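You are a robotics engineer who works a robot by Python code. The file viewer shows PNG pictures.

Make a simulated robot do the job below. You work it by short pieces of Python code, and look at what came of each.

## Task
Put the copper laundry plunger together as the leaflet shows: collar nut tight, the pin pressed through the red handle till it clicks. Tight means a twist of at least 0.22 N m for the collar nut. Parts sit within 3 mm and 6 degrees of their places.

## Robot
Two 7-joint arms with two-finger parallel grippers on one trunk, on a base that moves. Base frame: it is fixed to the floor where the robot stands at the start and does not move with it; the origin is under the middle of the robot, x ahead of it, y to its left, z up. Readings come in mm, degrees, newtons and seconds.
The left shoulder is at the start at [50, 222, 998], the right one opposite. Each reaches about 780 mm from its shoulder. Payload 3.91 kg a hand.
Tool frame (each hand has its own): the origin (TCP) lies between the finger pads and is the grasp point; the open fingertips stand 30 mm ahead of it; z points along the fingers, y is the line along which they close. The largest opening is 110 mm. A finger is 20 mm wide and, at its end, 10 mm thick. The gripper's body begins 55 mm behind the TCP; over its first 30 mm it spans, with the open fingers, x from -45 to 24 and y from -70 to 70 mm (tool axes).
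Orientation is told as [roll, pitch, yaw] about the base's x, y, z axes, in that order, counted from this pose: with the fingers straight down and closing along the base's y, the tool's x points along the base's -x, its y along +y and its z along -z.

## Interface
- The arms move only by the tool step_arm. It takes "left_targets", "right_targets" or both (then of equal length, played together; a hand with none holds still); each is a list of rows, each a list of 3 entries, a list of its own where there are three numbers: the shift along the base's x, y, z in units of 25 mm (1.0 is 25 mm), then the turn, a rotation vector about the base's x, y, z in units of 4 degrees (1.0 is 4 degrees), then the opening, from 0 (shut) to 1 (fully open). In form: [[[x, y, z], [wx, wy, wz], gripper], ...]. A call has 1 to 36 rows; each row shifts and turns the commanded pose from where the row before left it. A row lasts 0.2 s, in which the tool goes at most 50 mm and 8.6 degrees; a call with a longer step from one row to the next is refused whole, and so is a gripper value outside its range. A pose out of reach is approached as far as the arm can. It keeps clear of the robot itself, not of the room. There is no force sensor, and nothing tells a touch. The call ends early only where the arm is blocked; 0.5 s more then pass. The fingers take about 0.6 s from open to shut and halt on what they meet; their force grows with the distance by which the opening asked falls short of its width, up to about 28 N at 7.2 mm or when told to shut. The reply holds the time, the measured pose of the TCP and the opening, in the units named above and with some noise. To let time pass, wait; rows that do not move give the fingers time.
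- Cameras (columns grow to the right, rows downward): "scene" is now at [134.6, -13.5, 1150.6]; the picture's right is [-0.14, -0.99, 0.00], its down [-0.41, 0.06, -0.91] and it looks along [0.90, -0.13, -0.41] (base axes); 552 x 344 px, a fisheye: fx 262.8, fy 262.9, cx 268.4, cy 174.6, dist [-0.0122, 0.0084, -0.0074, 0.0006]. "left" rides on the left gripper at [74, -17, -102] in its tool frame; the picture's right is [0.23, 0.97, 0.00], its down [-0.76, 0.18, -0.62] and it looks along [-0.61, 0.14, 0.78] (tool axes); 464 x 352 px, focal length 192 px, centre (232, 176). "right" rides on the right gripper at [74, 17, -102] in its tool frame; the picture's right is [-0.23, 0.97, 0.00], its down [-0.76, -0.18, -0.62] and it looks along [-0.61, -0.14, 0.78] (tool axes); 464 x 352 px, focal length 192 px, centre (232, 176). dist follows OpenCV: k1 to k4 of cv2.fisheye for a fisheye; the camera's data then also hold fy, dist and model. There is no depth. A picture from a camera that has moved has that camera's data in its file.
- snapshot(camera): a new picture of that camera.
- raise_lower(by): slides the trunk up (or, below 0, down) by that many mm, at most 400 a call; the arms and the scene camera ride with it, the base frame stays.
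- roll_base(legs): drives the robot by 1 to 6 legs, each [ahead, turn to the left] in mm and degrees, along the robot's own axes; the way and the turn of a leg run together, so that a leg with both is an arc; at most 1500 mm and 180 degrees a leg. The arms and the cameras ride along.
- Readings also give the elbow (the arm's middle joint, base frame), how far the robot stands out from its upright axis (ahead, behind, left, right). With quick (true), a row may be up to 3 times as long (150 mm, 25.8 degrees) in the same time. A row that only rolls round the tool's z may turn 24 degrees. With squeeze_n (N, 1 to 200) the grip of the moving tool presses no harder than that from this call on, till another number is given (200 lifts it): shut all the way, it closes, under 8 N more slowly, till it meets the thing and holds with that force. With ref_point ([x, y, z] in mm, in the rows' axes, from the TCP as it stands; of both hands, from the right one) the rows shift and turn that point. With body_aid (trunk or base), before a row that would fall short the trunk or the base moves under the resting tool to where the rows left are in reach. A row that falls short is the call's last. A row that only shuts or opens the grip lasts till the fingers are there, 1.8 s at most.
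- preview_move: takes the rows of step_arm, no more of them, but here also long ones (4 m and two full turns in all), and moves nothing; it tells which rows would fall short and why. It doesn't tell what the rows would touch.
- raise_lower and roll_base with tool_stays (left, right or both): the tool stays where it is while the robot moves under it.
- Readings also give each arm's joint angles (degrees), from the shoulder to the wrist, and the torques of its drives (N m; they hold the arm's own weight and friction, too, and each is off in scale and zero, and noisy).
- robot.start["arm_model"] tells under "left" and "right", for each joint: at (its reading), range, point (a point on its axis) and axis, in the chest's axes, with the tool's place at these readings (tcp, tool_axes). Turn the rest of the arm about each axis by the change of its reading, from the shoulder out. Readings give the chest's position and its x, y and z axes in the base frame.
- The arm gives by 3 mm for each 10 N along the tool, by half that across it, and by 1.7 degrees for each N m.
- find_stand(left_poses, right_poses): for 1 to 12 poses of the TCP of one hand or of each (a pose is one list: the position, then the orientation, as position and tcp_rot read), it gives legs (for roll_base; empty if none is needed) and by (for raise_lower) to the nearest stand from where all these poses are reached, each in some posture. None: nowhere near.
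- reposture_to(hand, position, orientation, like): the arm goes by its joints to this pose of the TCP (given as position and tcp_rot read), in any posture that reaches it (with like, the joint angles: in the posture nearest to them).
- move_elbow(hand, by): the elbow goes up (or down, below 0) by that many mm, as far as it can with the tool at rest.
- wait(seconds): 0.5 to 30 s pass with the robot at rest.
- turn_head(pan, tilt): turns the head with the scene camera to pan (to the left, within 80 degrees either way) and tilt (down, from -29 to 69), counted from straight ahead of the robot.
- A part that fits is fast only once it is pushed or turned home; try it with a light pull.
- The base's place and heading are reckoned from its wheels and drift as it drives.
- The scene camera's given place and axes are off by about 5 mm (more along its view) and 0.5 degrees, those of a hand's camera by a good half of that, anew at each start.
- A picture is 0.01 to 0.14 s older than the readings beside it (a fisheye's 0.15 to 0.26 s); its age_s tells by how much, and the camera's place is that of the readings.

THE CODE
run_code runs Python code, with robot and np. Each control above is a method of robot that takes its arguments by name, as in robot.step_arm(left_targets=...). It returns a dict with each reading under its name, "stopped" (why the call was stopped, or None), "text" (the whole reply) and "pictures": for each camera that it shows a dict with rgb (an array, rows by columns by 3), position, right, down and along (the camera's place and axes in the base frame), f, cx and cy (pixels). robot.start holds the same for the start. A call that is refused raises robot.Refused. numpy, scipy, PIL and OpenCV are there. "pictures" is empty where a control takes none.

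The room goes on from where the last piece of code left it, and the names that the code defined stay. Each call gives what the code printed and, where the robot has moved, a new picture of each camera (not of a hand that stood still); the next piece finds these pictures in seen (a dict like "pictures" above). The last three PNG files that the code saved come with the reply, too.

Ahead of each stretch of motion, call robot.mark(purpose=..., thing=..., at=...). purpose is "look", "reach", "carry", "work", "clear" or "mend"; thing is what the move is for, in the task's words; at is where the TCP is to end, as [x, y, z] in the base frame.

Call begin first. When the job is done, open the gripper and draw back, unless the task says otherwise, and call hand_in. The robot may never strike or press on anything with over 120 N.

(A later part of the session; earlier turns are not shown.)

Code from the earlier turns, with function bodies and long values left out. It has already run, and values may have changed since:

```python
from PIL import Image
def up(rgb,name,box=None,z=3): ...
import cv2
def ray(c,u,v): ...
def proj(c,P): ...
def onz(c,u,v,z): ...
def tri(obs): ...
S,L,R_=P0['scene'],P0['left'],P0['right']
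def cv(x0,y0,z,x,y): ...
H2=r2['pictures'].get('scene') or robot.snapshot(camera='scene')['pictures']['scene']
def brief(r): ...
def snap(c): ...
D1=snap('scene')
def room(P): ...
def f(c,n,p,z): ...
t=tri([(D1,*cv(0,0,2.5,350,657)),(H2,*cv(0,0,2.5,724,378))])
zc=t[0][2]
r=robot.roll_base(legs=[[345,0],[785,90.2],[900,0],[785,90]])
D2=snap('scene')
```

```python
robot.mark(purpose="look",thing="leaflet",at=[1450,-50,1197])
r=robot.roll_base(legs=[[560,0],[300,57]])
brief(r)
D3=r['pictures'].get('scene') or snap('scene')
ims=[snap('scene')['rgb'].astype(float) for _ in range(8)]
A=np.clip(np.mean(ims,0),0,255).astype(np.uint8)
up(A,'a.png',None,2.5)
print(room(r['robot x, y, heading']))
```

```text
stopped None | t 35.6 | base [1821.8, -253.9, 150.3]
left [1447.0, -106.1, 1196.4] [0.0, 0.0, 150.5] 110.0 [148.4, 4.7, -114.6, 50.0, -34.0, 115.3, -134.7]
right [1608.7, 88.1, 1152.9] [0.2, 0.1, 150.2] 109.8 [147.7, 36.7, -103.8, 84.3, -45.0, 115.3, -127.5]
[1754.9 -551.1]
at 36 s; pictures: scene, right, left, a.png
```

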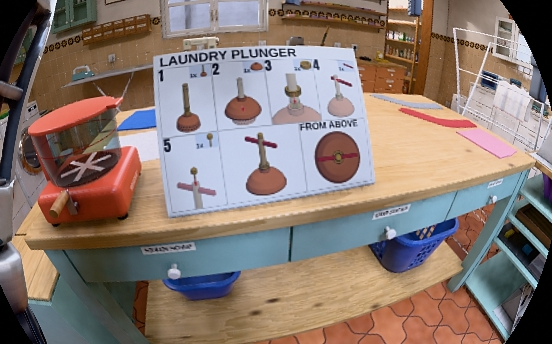

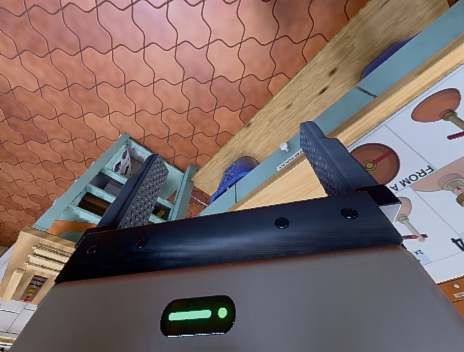

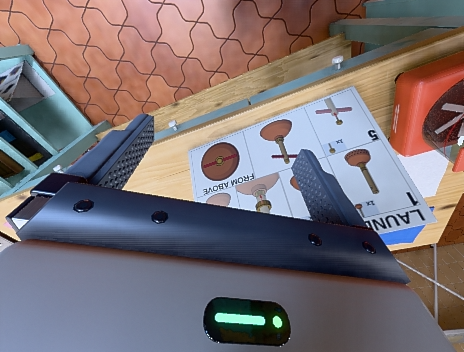

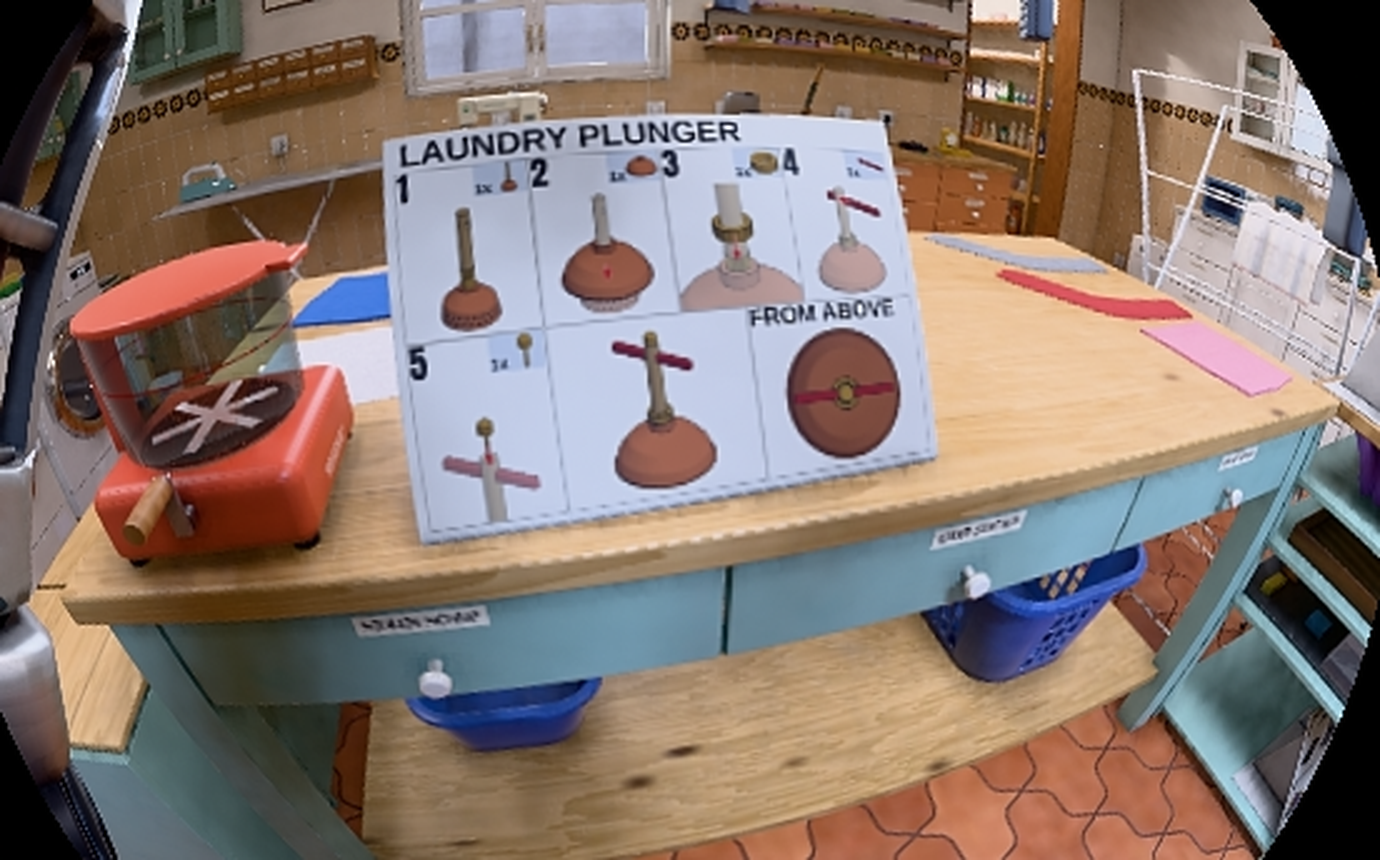

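```python
def avg(c,n=8):
    ps=[snap(c) for _ in range(n)]
    o=dict(ps[-1]); o['rgb']=np.clip(np.mean([p['rgb'].astype(float) for p in ps],0)+.5,0,255).astype(np.uint8)
    for k in('position','right','down','along'): o[k]=np.mean([p[k] for p in ps],0)
    return o
LEAF=A
up(A,'a.png',(150,50,375,140),7)
up(A,'b.png',(155,115,380,220),7)
LL=avg('left'); RR=avg('right')
im=Image.fromarray(LL['rgb']).crop((185,80,440,240)).rotate(180).resize((255*5,160*5),Image.LANCZOS)
im2=Image.fromarray(RR['rgb']).crop((340,70,464,280)).rotate(180).resize((124*4,210*4),Image.LANCZOS)
o=Image.new('RGB',(im.width+im2.width,840));o.paste(im,(0,0));o.paste(im2,(im.width,0));o.save('c.png')
```

```text
at 36 s; pictures: a.png, b.png, c.png
```

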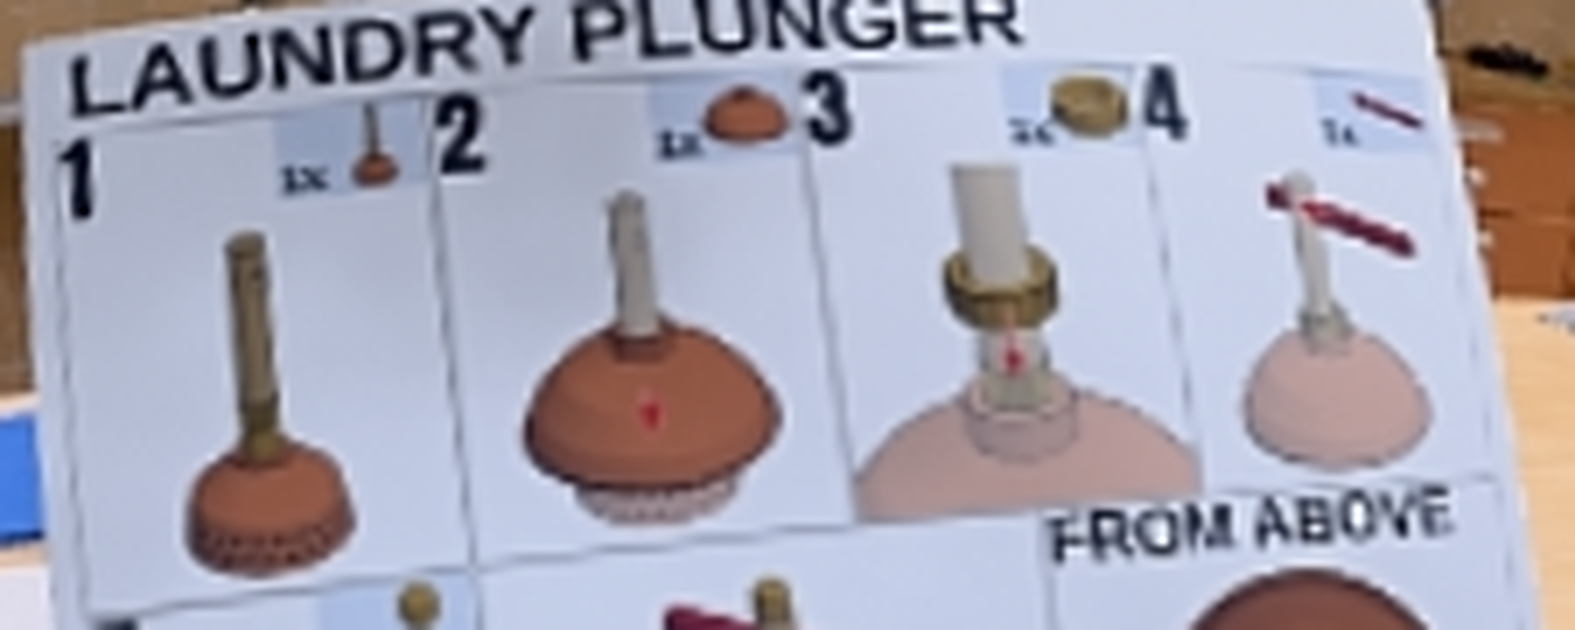

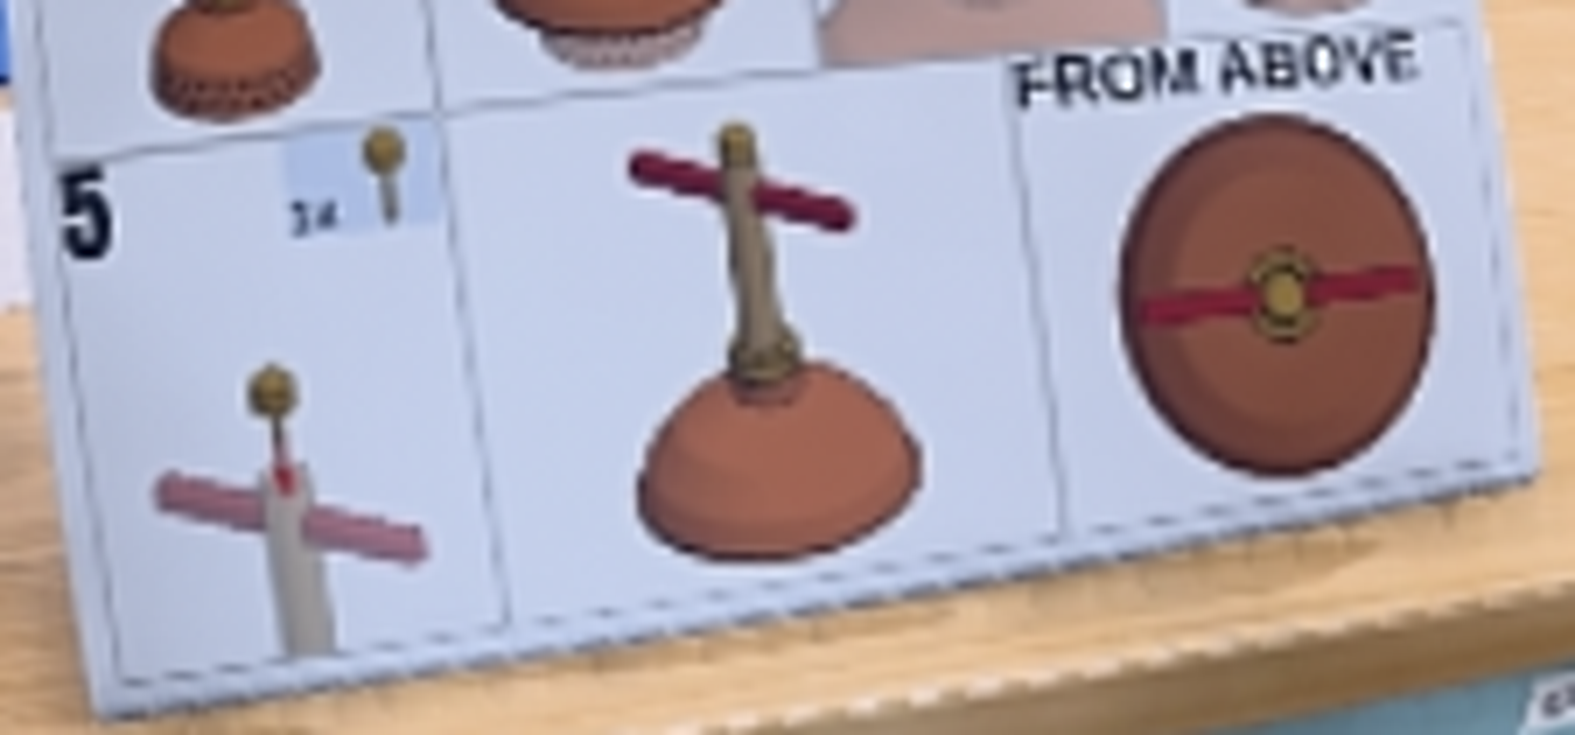

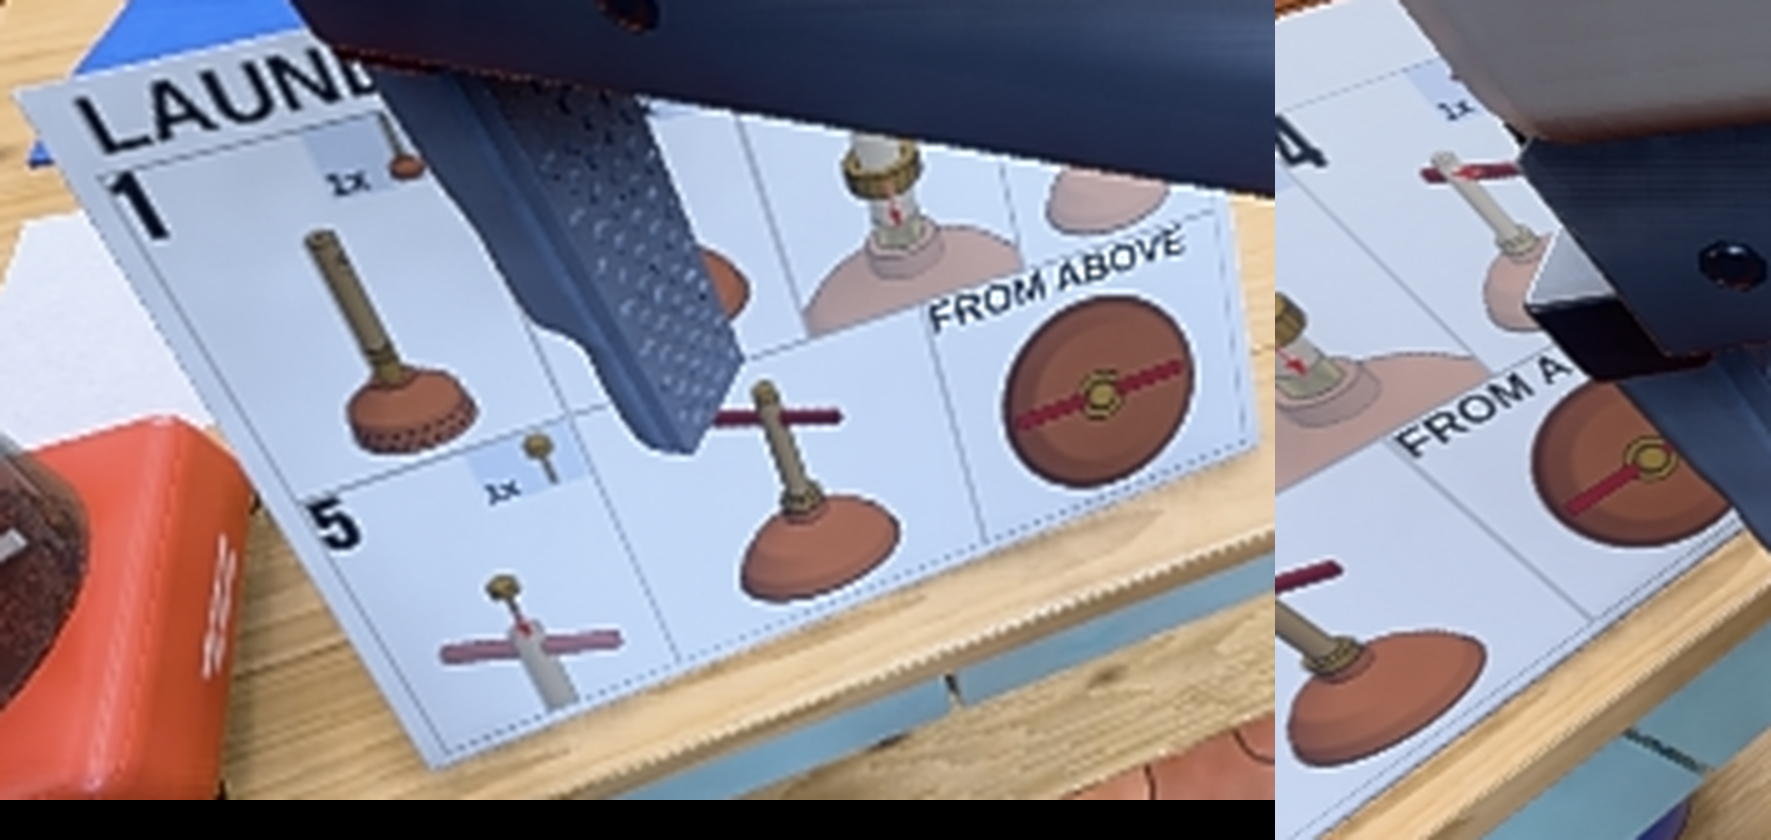

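```python
robot.mark(purpose="reach",thing="plunger parts",at=[1250,-1590,1197])
r=robot.roll_base(legs=[[-150,127],[800,0],[785,-90]])
brief(r)
r=robot.turn_head(pan=0,tilt=34)
D4=snap('scene'); up(D4['rgb'],'a.png',None,2.5)
print(room(r['robot x, y, heading']))
```

```text
stopped None | t 49.1 | base [1552.8, -1514.8, -173.2]
left [1165.7, -1615.8, 1195.8] [-0.1, -0.1, -173.1] 110.0 [148.3, 4.6, -114.5, 49.9, -34.1, 115.3, -134.6]
right [1181.2, -1363.6, 1151.9] [0.1, 0.0, -173.4] 109.8 [147.5, 36.8, -103.7, 84.4, -45.1, 115.3, -127.4]
[ 1281.2 -1750.3]
at 50 s; pictures: scene, right, left, a.png
```

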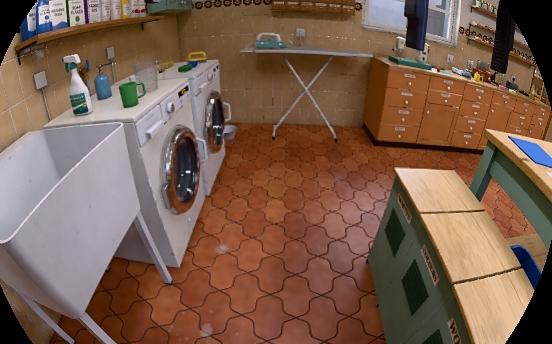

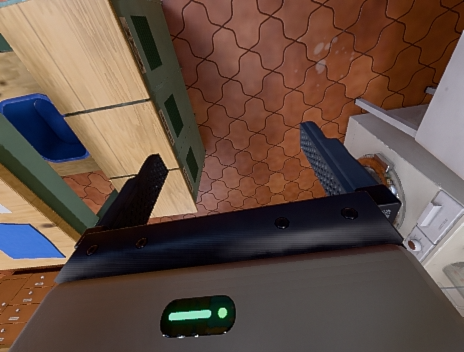

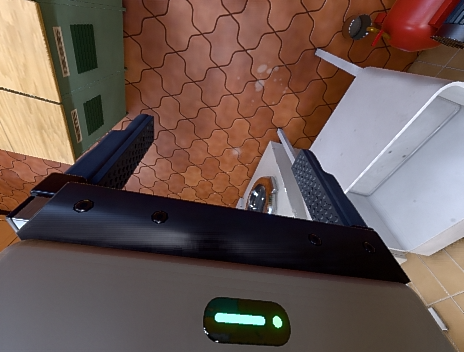

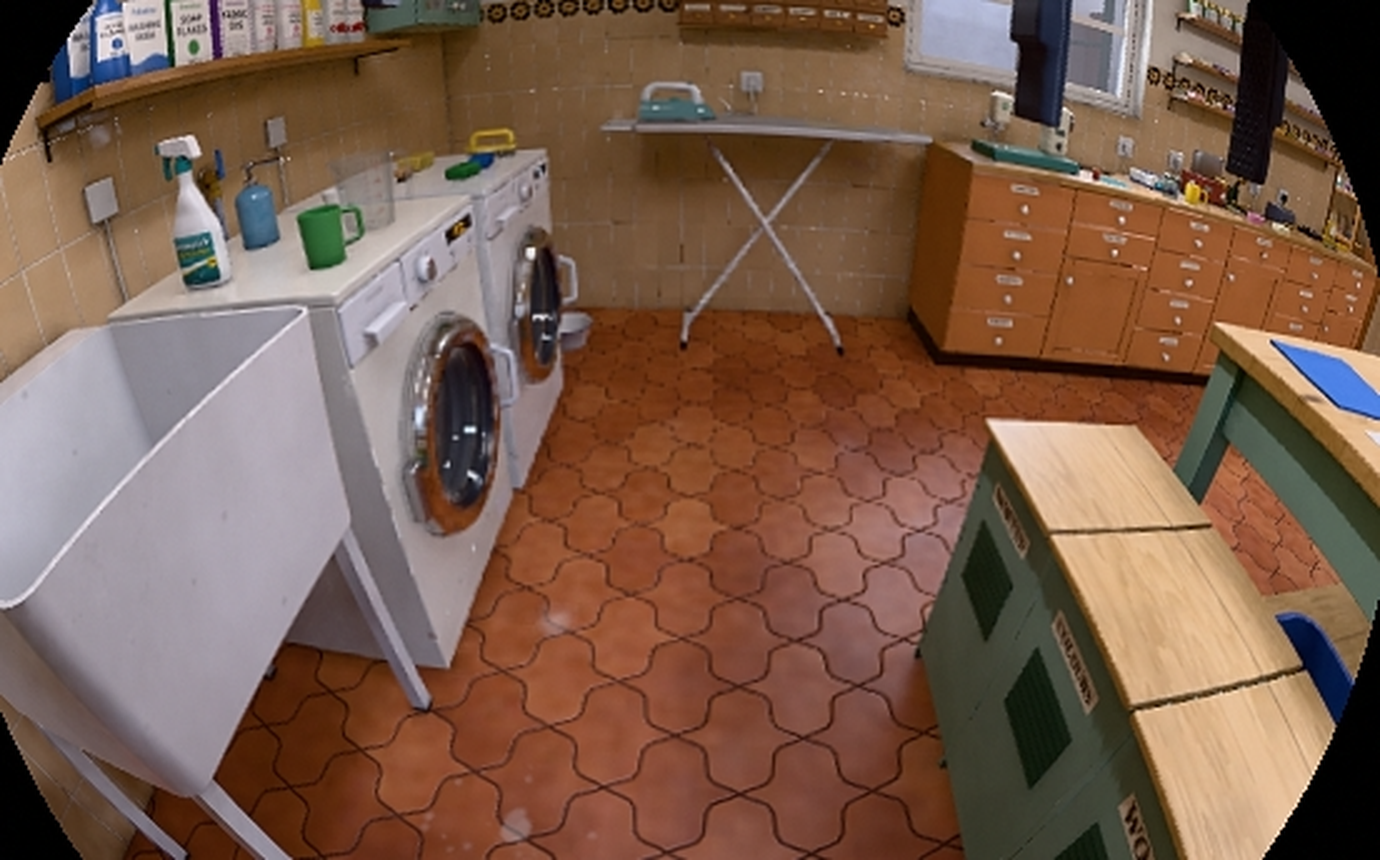

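```python
for n,p in dict(c1=(988,421),c1b=(1137,426),cm=(1132,712)).items(): f(D4,n,p,zc)
for n,p in dict(w1=(449,668),w3=(562,395),sinkR=(426,710),iron1=(841,354),iron2=(684,349),or1=(937,362),or2=(1200,383)).items(): f(D4,n,p,0)
f(D4,'tFR',(1216,324),848)
```

```text
c1 [  569.9 -1130.2   627.8] room [  375.5 -1208.7]
c1b [ 543.4 -818.   627.8] room [ 400.9 -896.5]
cm [ 1109.7 -1101.5   627.8] room [  912.7 -1269.6]
w1 [  686.8 -2099.7     0. ] room [  330.8 -2184.3]
w3 [ -470.9 -2138.3     0. ] room [ -817.4 -2031.3]
sinkR [  803.2 -2111.5     0. ] room [  443.7 -2215.1]
iron1 [ -920.8 -1133.6     0. ] room [-1095.2  -966.1]
iron2 [ -874.1 -1754.7     0. ] room [-1151.7 -1586.3]
or1 [-921.8 -730.8    0. ] room [-1029.8  -568.6]
or2 [-1023.5   749.8     0. ] room [-885.7  908.4]
tFR [ 568.5 -742.3  848. ] room [ 438.2 -825.9]
at 50 s; pictures: none, as the robot has not moved
```

```python
robot.mark(purpose="reach",thing="plunger parts",at=[-200,-200,1197])
r=robot.roll_base(legs=[[900,0],[1173,-96],[300,0]])
brief(r)
D5=snap('scene'); up(D5['rgb'],'a.png',None,2.5)
print(room(r['robot x, y, heading']))
```

```text
stopped None | t 62.2 | base [-115.6, -638.3, 90.9]
left [-177.5, -237.0, 1196.0] [-0.1, 0.1, 91.2] 110.0 [148.2, 4.6, -114.4, 49.7, -34.1, 115.4, -134.7]
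right [71.5, -277.3, 1151.7] [0.1, 0.1, 91.0] 109.8 [147.5, 36.8, -103.6, 84.4, -45.1, 115.4, -127.4]
[-219.4 -610.5]
at 62 s; pictures: scene, right, left, a.png
```

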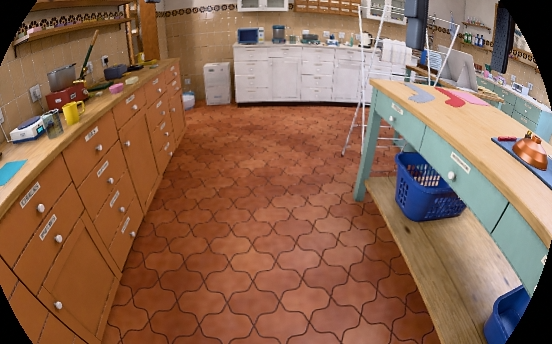

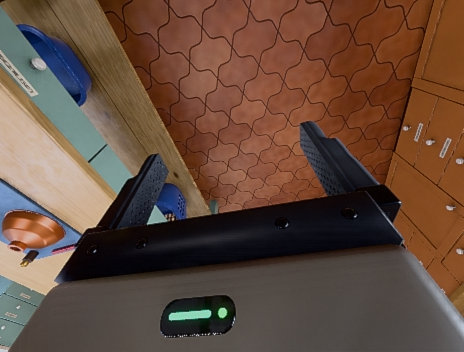

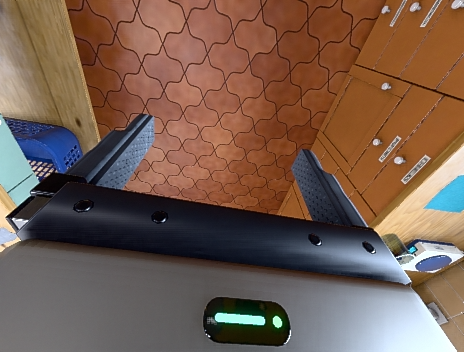

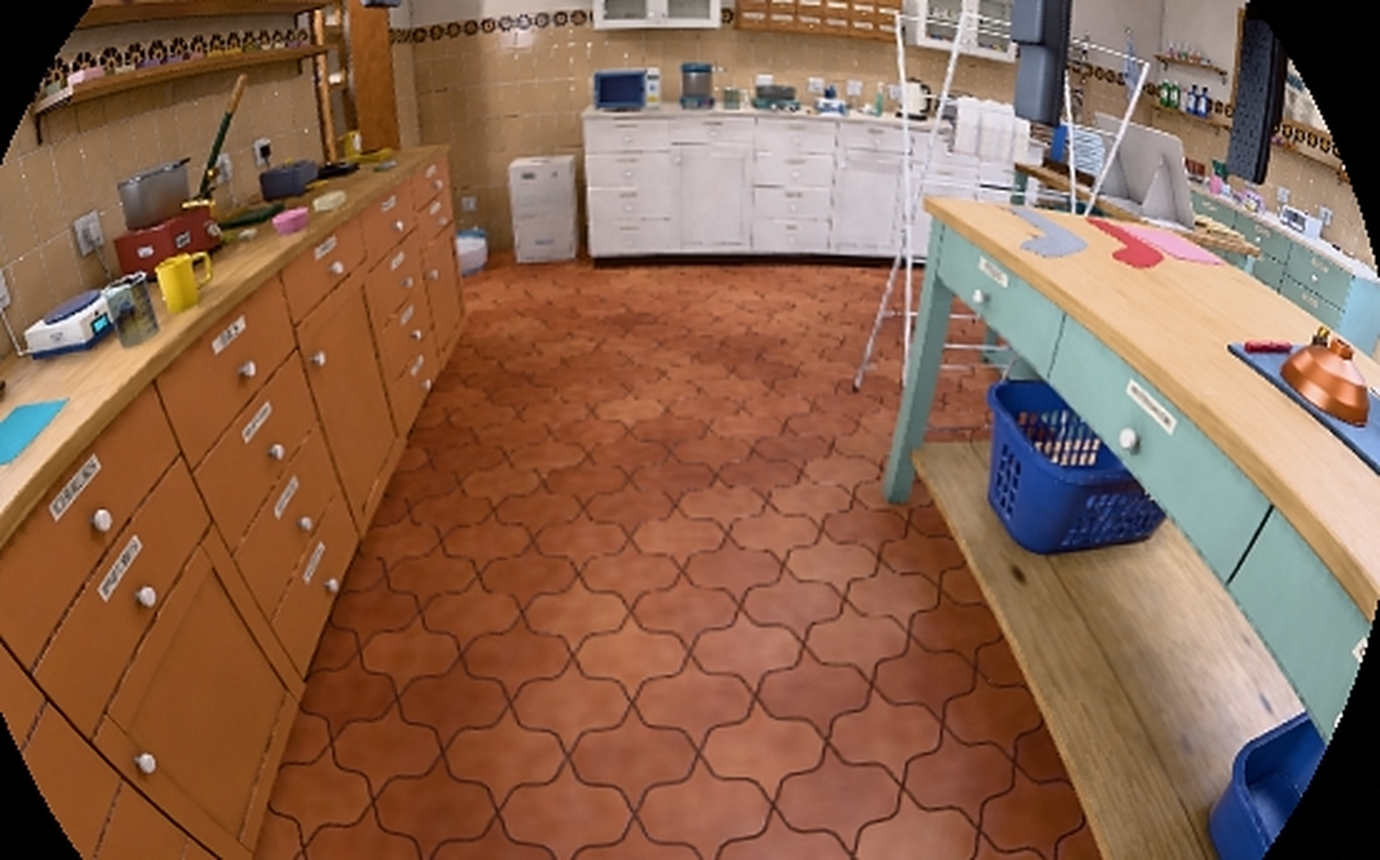

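```python
def g(c,n,p,z): P=onz(c,*cv(0,0,2.5,*p),z); print(n,P); return P
e1=g(D5,'e1',(925,197),848); e2=g(D5,'e2',(1378,595),848); g(D5,'e3',(1100,305),848)
g(D5,'matNL',(1229,347),852); g(D5,'mat edge',(1378,470),852); g(D5,'bell',(1325,395),860)
g(D5,'or1',(303,700),100); g(D5,'or2',(465,310),100)
print(np.degrees(np.arctan2(*(e1-e2)[1::-1])))
print(r['stands out'])
Rc=r['pictures'].get('right') or snap('right')
print(onz(Rc,31,230,860))
```

```text
e1 [408.9 867.3 848. ]
e2 [ 498.9 -314.   848. ]
e3 [492.8 277.6 848. ]
matNL [684.  166.3 852. ]
mat edge [ 735.2 -139.4  852. ]
bell [788.4  26.8 860. ]
or1 [-858.1   87.3  100. ]
or2 [-1040.8  1979.    100. ]
94.35349891462772
[450.0, 293.0, 302.0, 454.0]
[829.5  36.8 860. ]
at 62 s; pictures: none, as the robot has not moved
```

```python
from PIL import ImageDraw
def topdown(c,z,x0,x1,y0,y1,sc=1.0,grid=100):
    # picture: up = +x, left = +y
    xs=np.arange(x1,x0,-1/sc); ys=np.arange(y1,y0,-1/sc)
    X,Y=np.meshgrid(xs,ys,indexing='ij')
    P=np.stack([X,Y,np.full_like(X,z)],-1)
    uv=proj(c,P).astype(np.float32)
    if c.get('model')!='fisheye':
        uv[(P-c['position'])@c['along']<=0]=-10
    im=Image.fromarray(cv2.remap(c['rgb'],uv[...,0],uv[...,1],cv2.INTER_CUBIC))
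    d=ImageDraw.Draw(im)
    if grid:
        for x in np.arange(np.ceil(x0/grid)*grid,x1,grid):
            d.line([(0,(x1-x)*sc),(im.width,(x1-x)*sc)],fill=(0,255,0),width=1); d.text((2,(x1-x)*sc),str(int(x)),fill=(255,255,0))
        for y in np.arange(np.ceil(y0/grid)*grid,y1,grid):
            d.line([((y1-y)*sc,0),((y1-y)*sc,im.height)],fill=(0,255,0),width=1); d.text(((y1-y)*sc+2,2),str(int(y)),fill=(255,255,0))
    return im
topdown(D5,848,300,1100,-500,1000,1).save('a.png')
topdown(Rc,848,300,1100,-500,1000,1).save('b.png')
topdown(S,848,200,1200,-900,600,1).save('c.png')
```

```text
at 62 s; pictures: a.png, b.png, c.png
```

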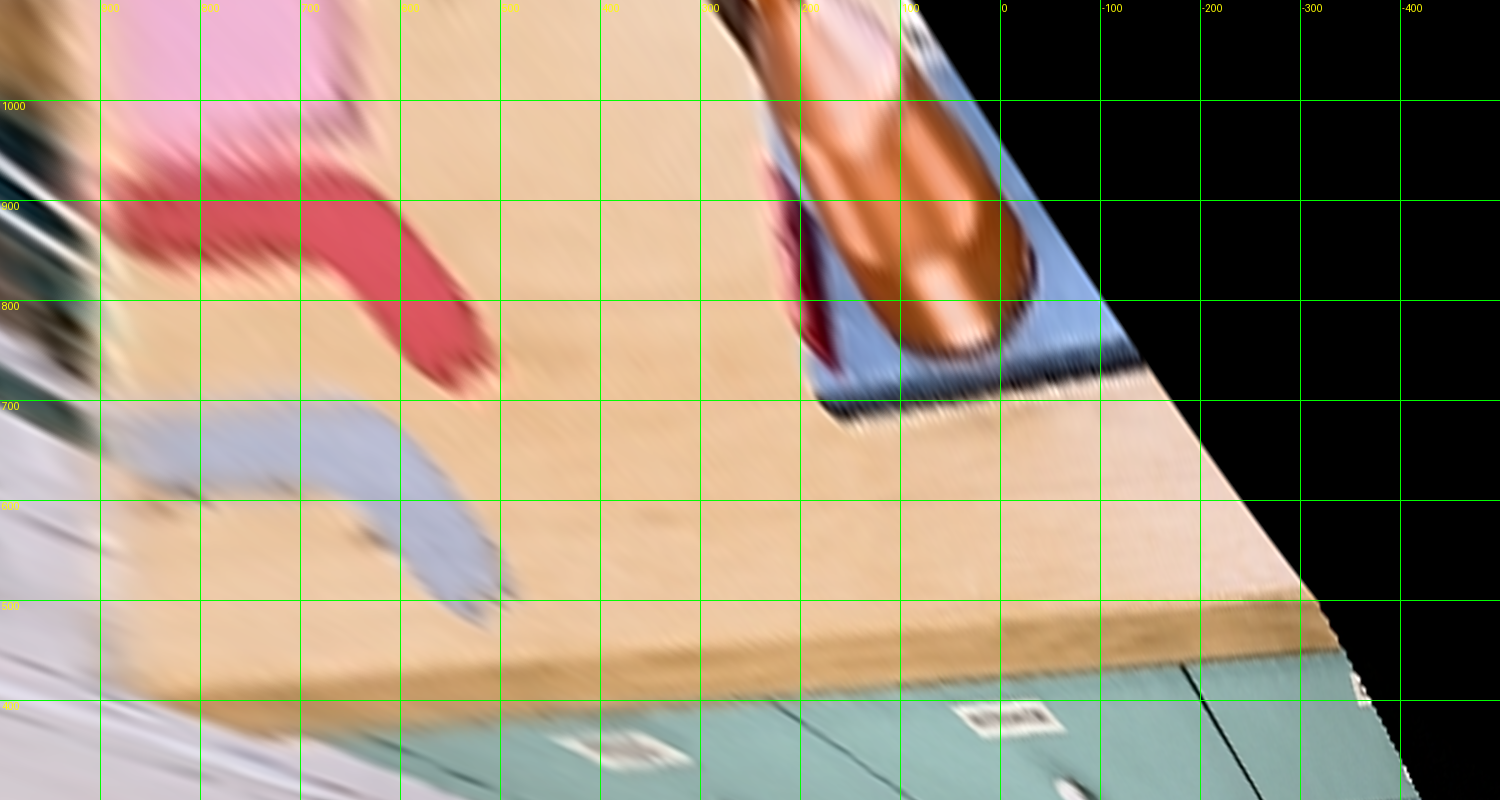

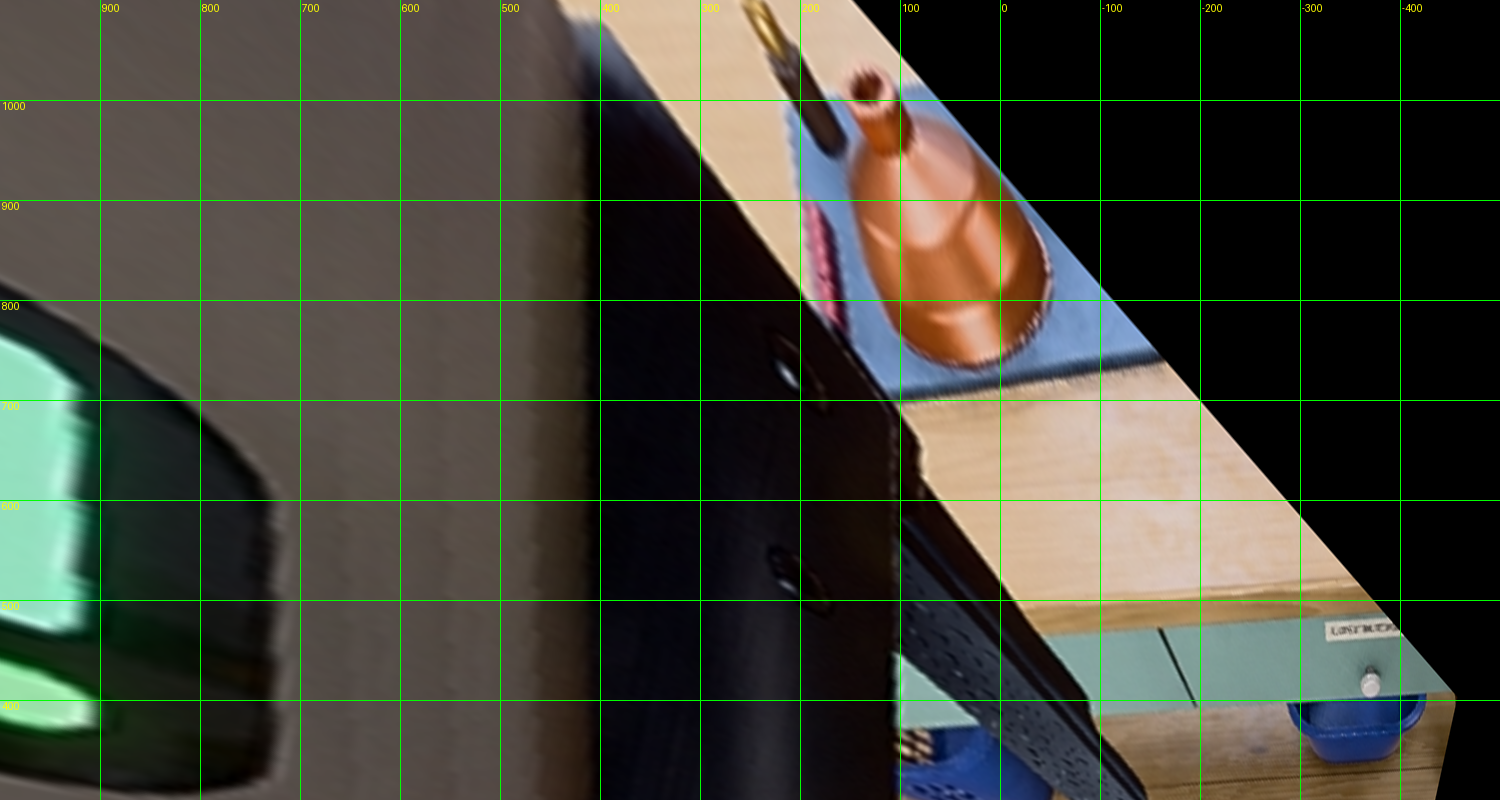

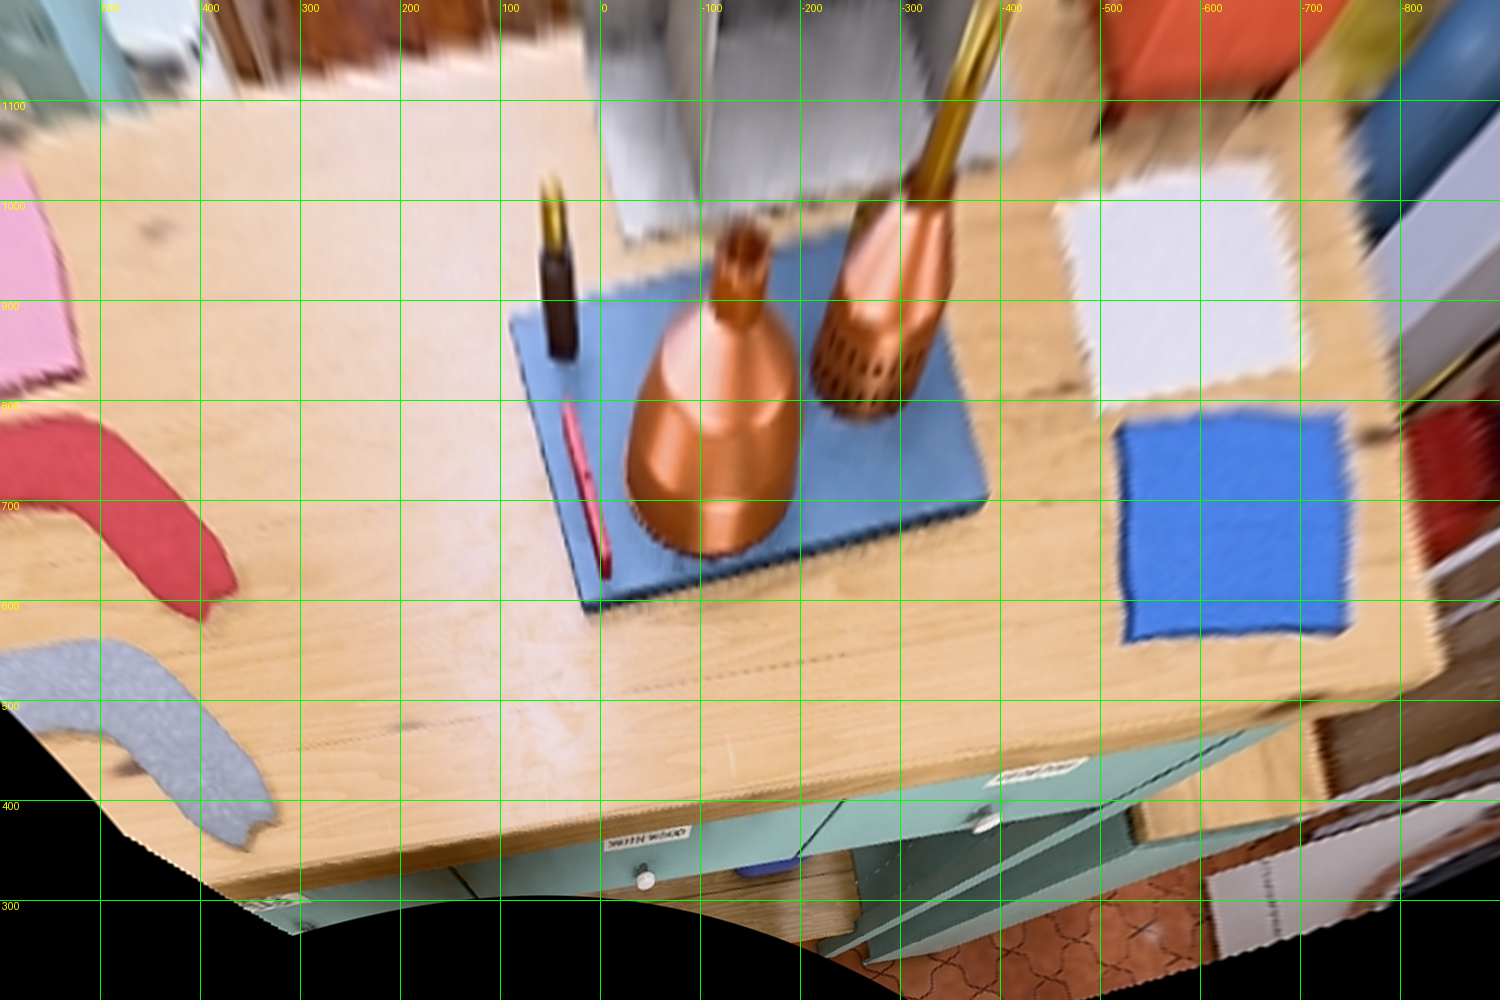

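```python
robot.mark(purpose="reach",thing="plunger parts",at=[550,-100,1197])
r=robot.roll_base(legs=[[145,0],[450,-86]])
brief(r)
r=robot.turn_head(pan=0,tilt=50)
D6=avg('scene'); up(D6['rgb'],'a.png',None,2.5)
topdown(D6,848,300,1200,-700,400,1.2).save('b.png')
print(r['text']); print(D6['position'])
```

```text
stopped None | t 67.4 | base [155.8, -198.0, 6.8]
left [545.7, -92.0, 1196.2] [0.0, 0.0, 6.9] 110.0 [148.2, 4.6, -114.3, 49.7, -34.2, 115.3, -134.6]
right [529.3, -343.2, 1151.4] [0.1, 0.2, 6.8] 109.8 [147.5, 36.9, -103.6, 84.5, -45.1, 115.4, -127.4]
time: 68.6
left_position: [545.7, -91.8, 1196.4]
left_tcp_rot: [-0.1, 0.0, 6.9]
left_opening: 110.0
left_joint angles: [148.2, 4.6, -114.3, 49.8, -34.2, 115.3, -134.6]
left_joint torques: [9.25, 2.1, 2.31, -3.56, 0.01, -0.01, -0.02]
left_elbow: [343.7, 59.6, 1247.9]
right_position: [529.4, -343.2, 1151.4]
right_tcp_rot: [0.1, 0.2, 6.8]
right_opening: 109.8
right_joint angles: [147.5, 36.9, -103.6, 84.5, -45.1, 115.4, -127.4]
right_joint torques: [8.82, -1.94, 3.77, -3.97, 0.05, -0.01, 0.03]
right_elbow: [386.4, -555.4, 1206.6]
trunk travel left (down, up): [-240.0, 243.0]
robot x, y, heading: [156.0, -198.0, 6.8]
stands out: [448.0, 293.0, 302.0, 455.0]
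chest position: [153.9, -194.4, 998.3]
chest axes: [[0.9929, 0.1189, 0.0], [-0.1189, 0.9929, 0.0], [0.0, 0.0, 1.0]]
head pan, tilt: [0.0, 50.1]
[ 273.5 -180.5 1110.8]
at 69 s; pictures: scene, right, left, a.png, b.png
```

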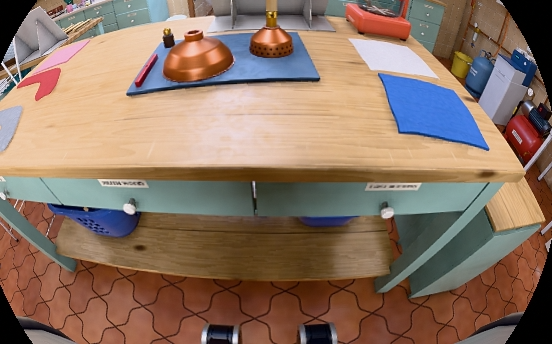

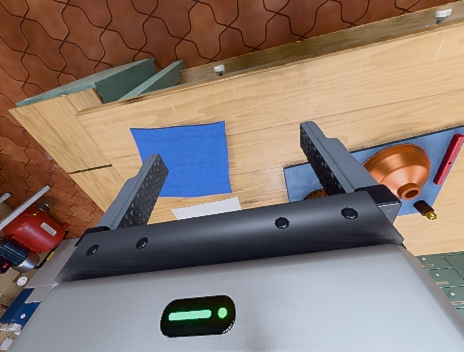

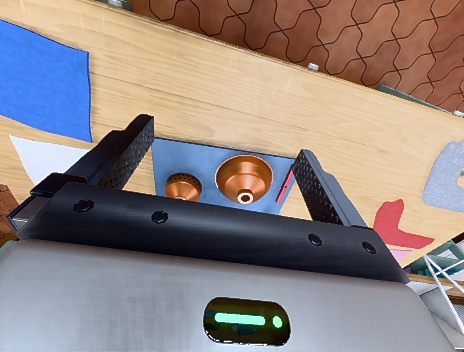

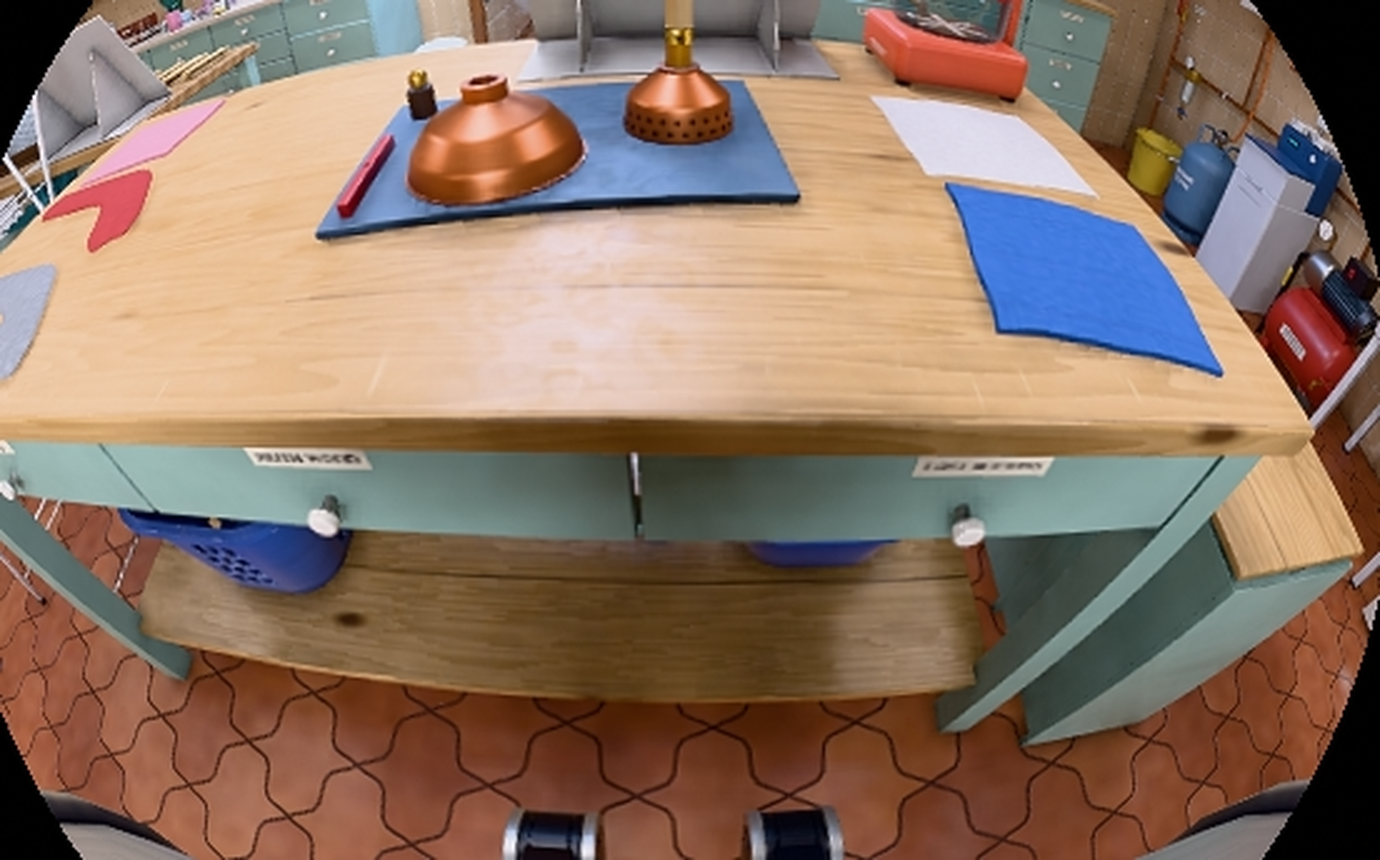

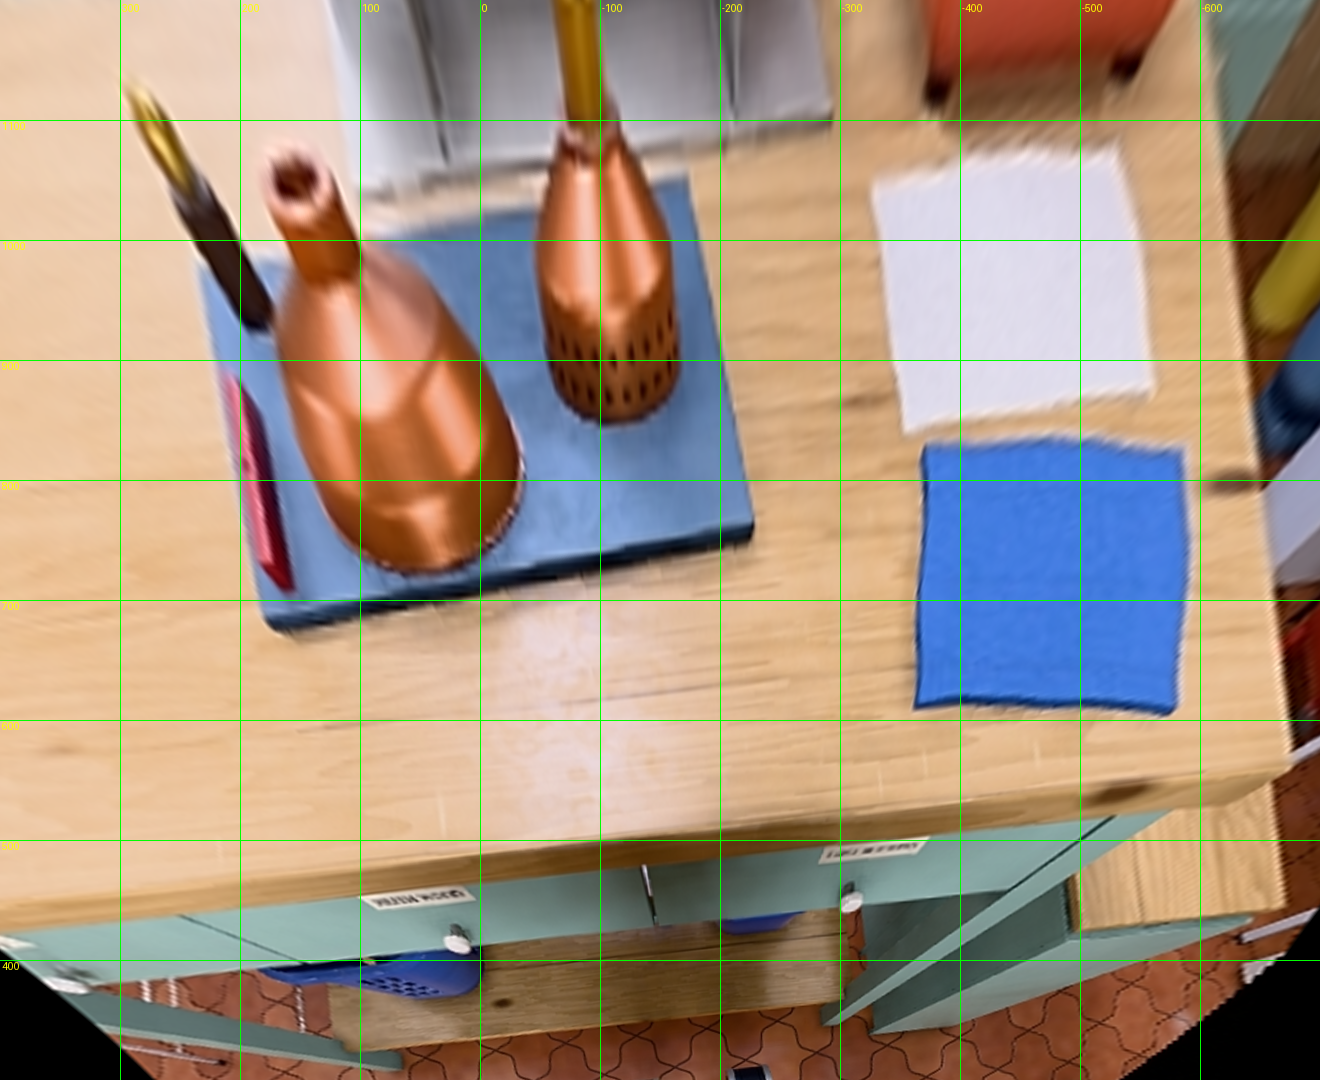

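```python
L6=avg('left'); R6=avg('right')
up(D6['rgb'],'a.png',(120,0,330,100),7)
up(L6['rgb'],'b.png',(145,130,315,220),8)
up(R6['rgb'],'c.png',(340,120,464,235),8)
```

```text
at 69 s; pictures: a.png, b.png, c.png
```

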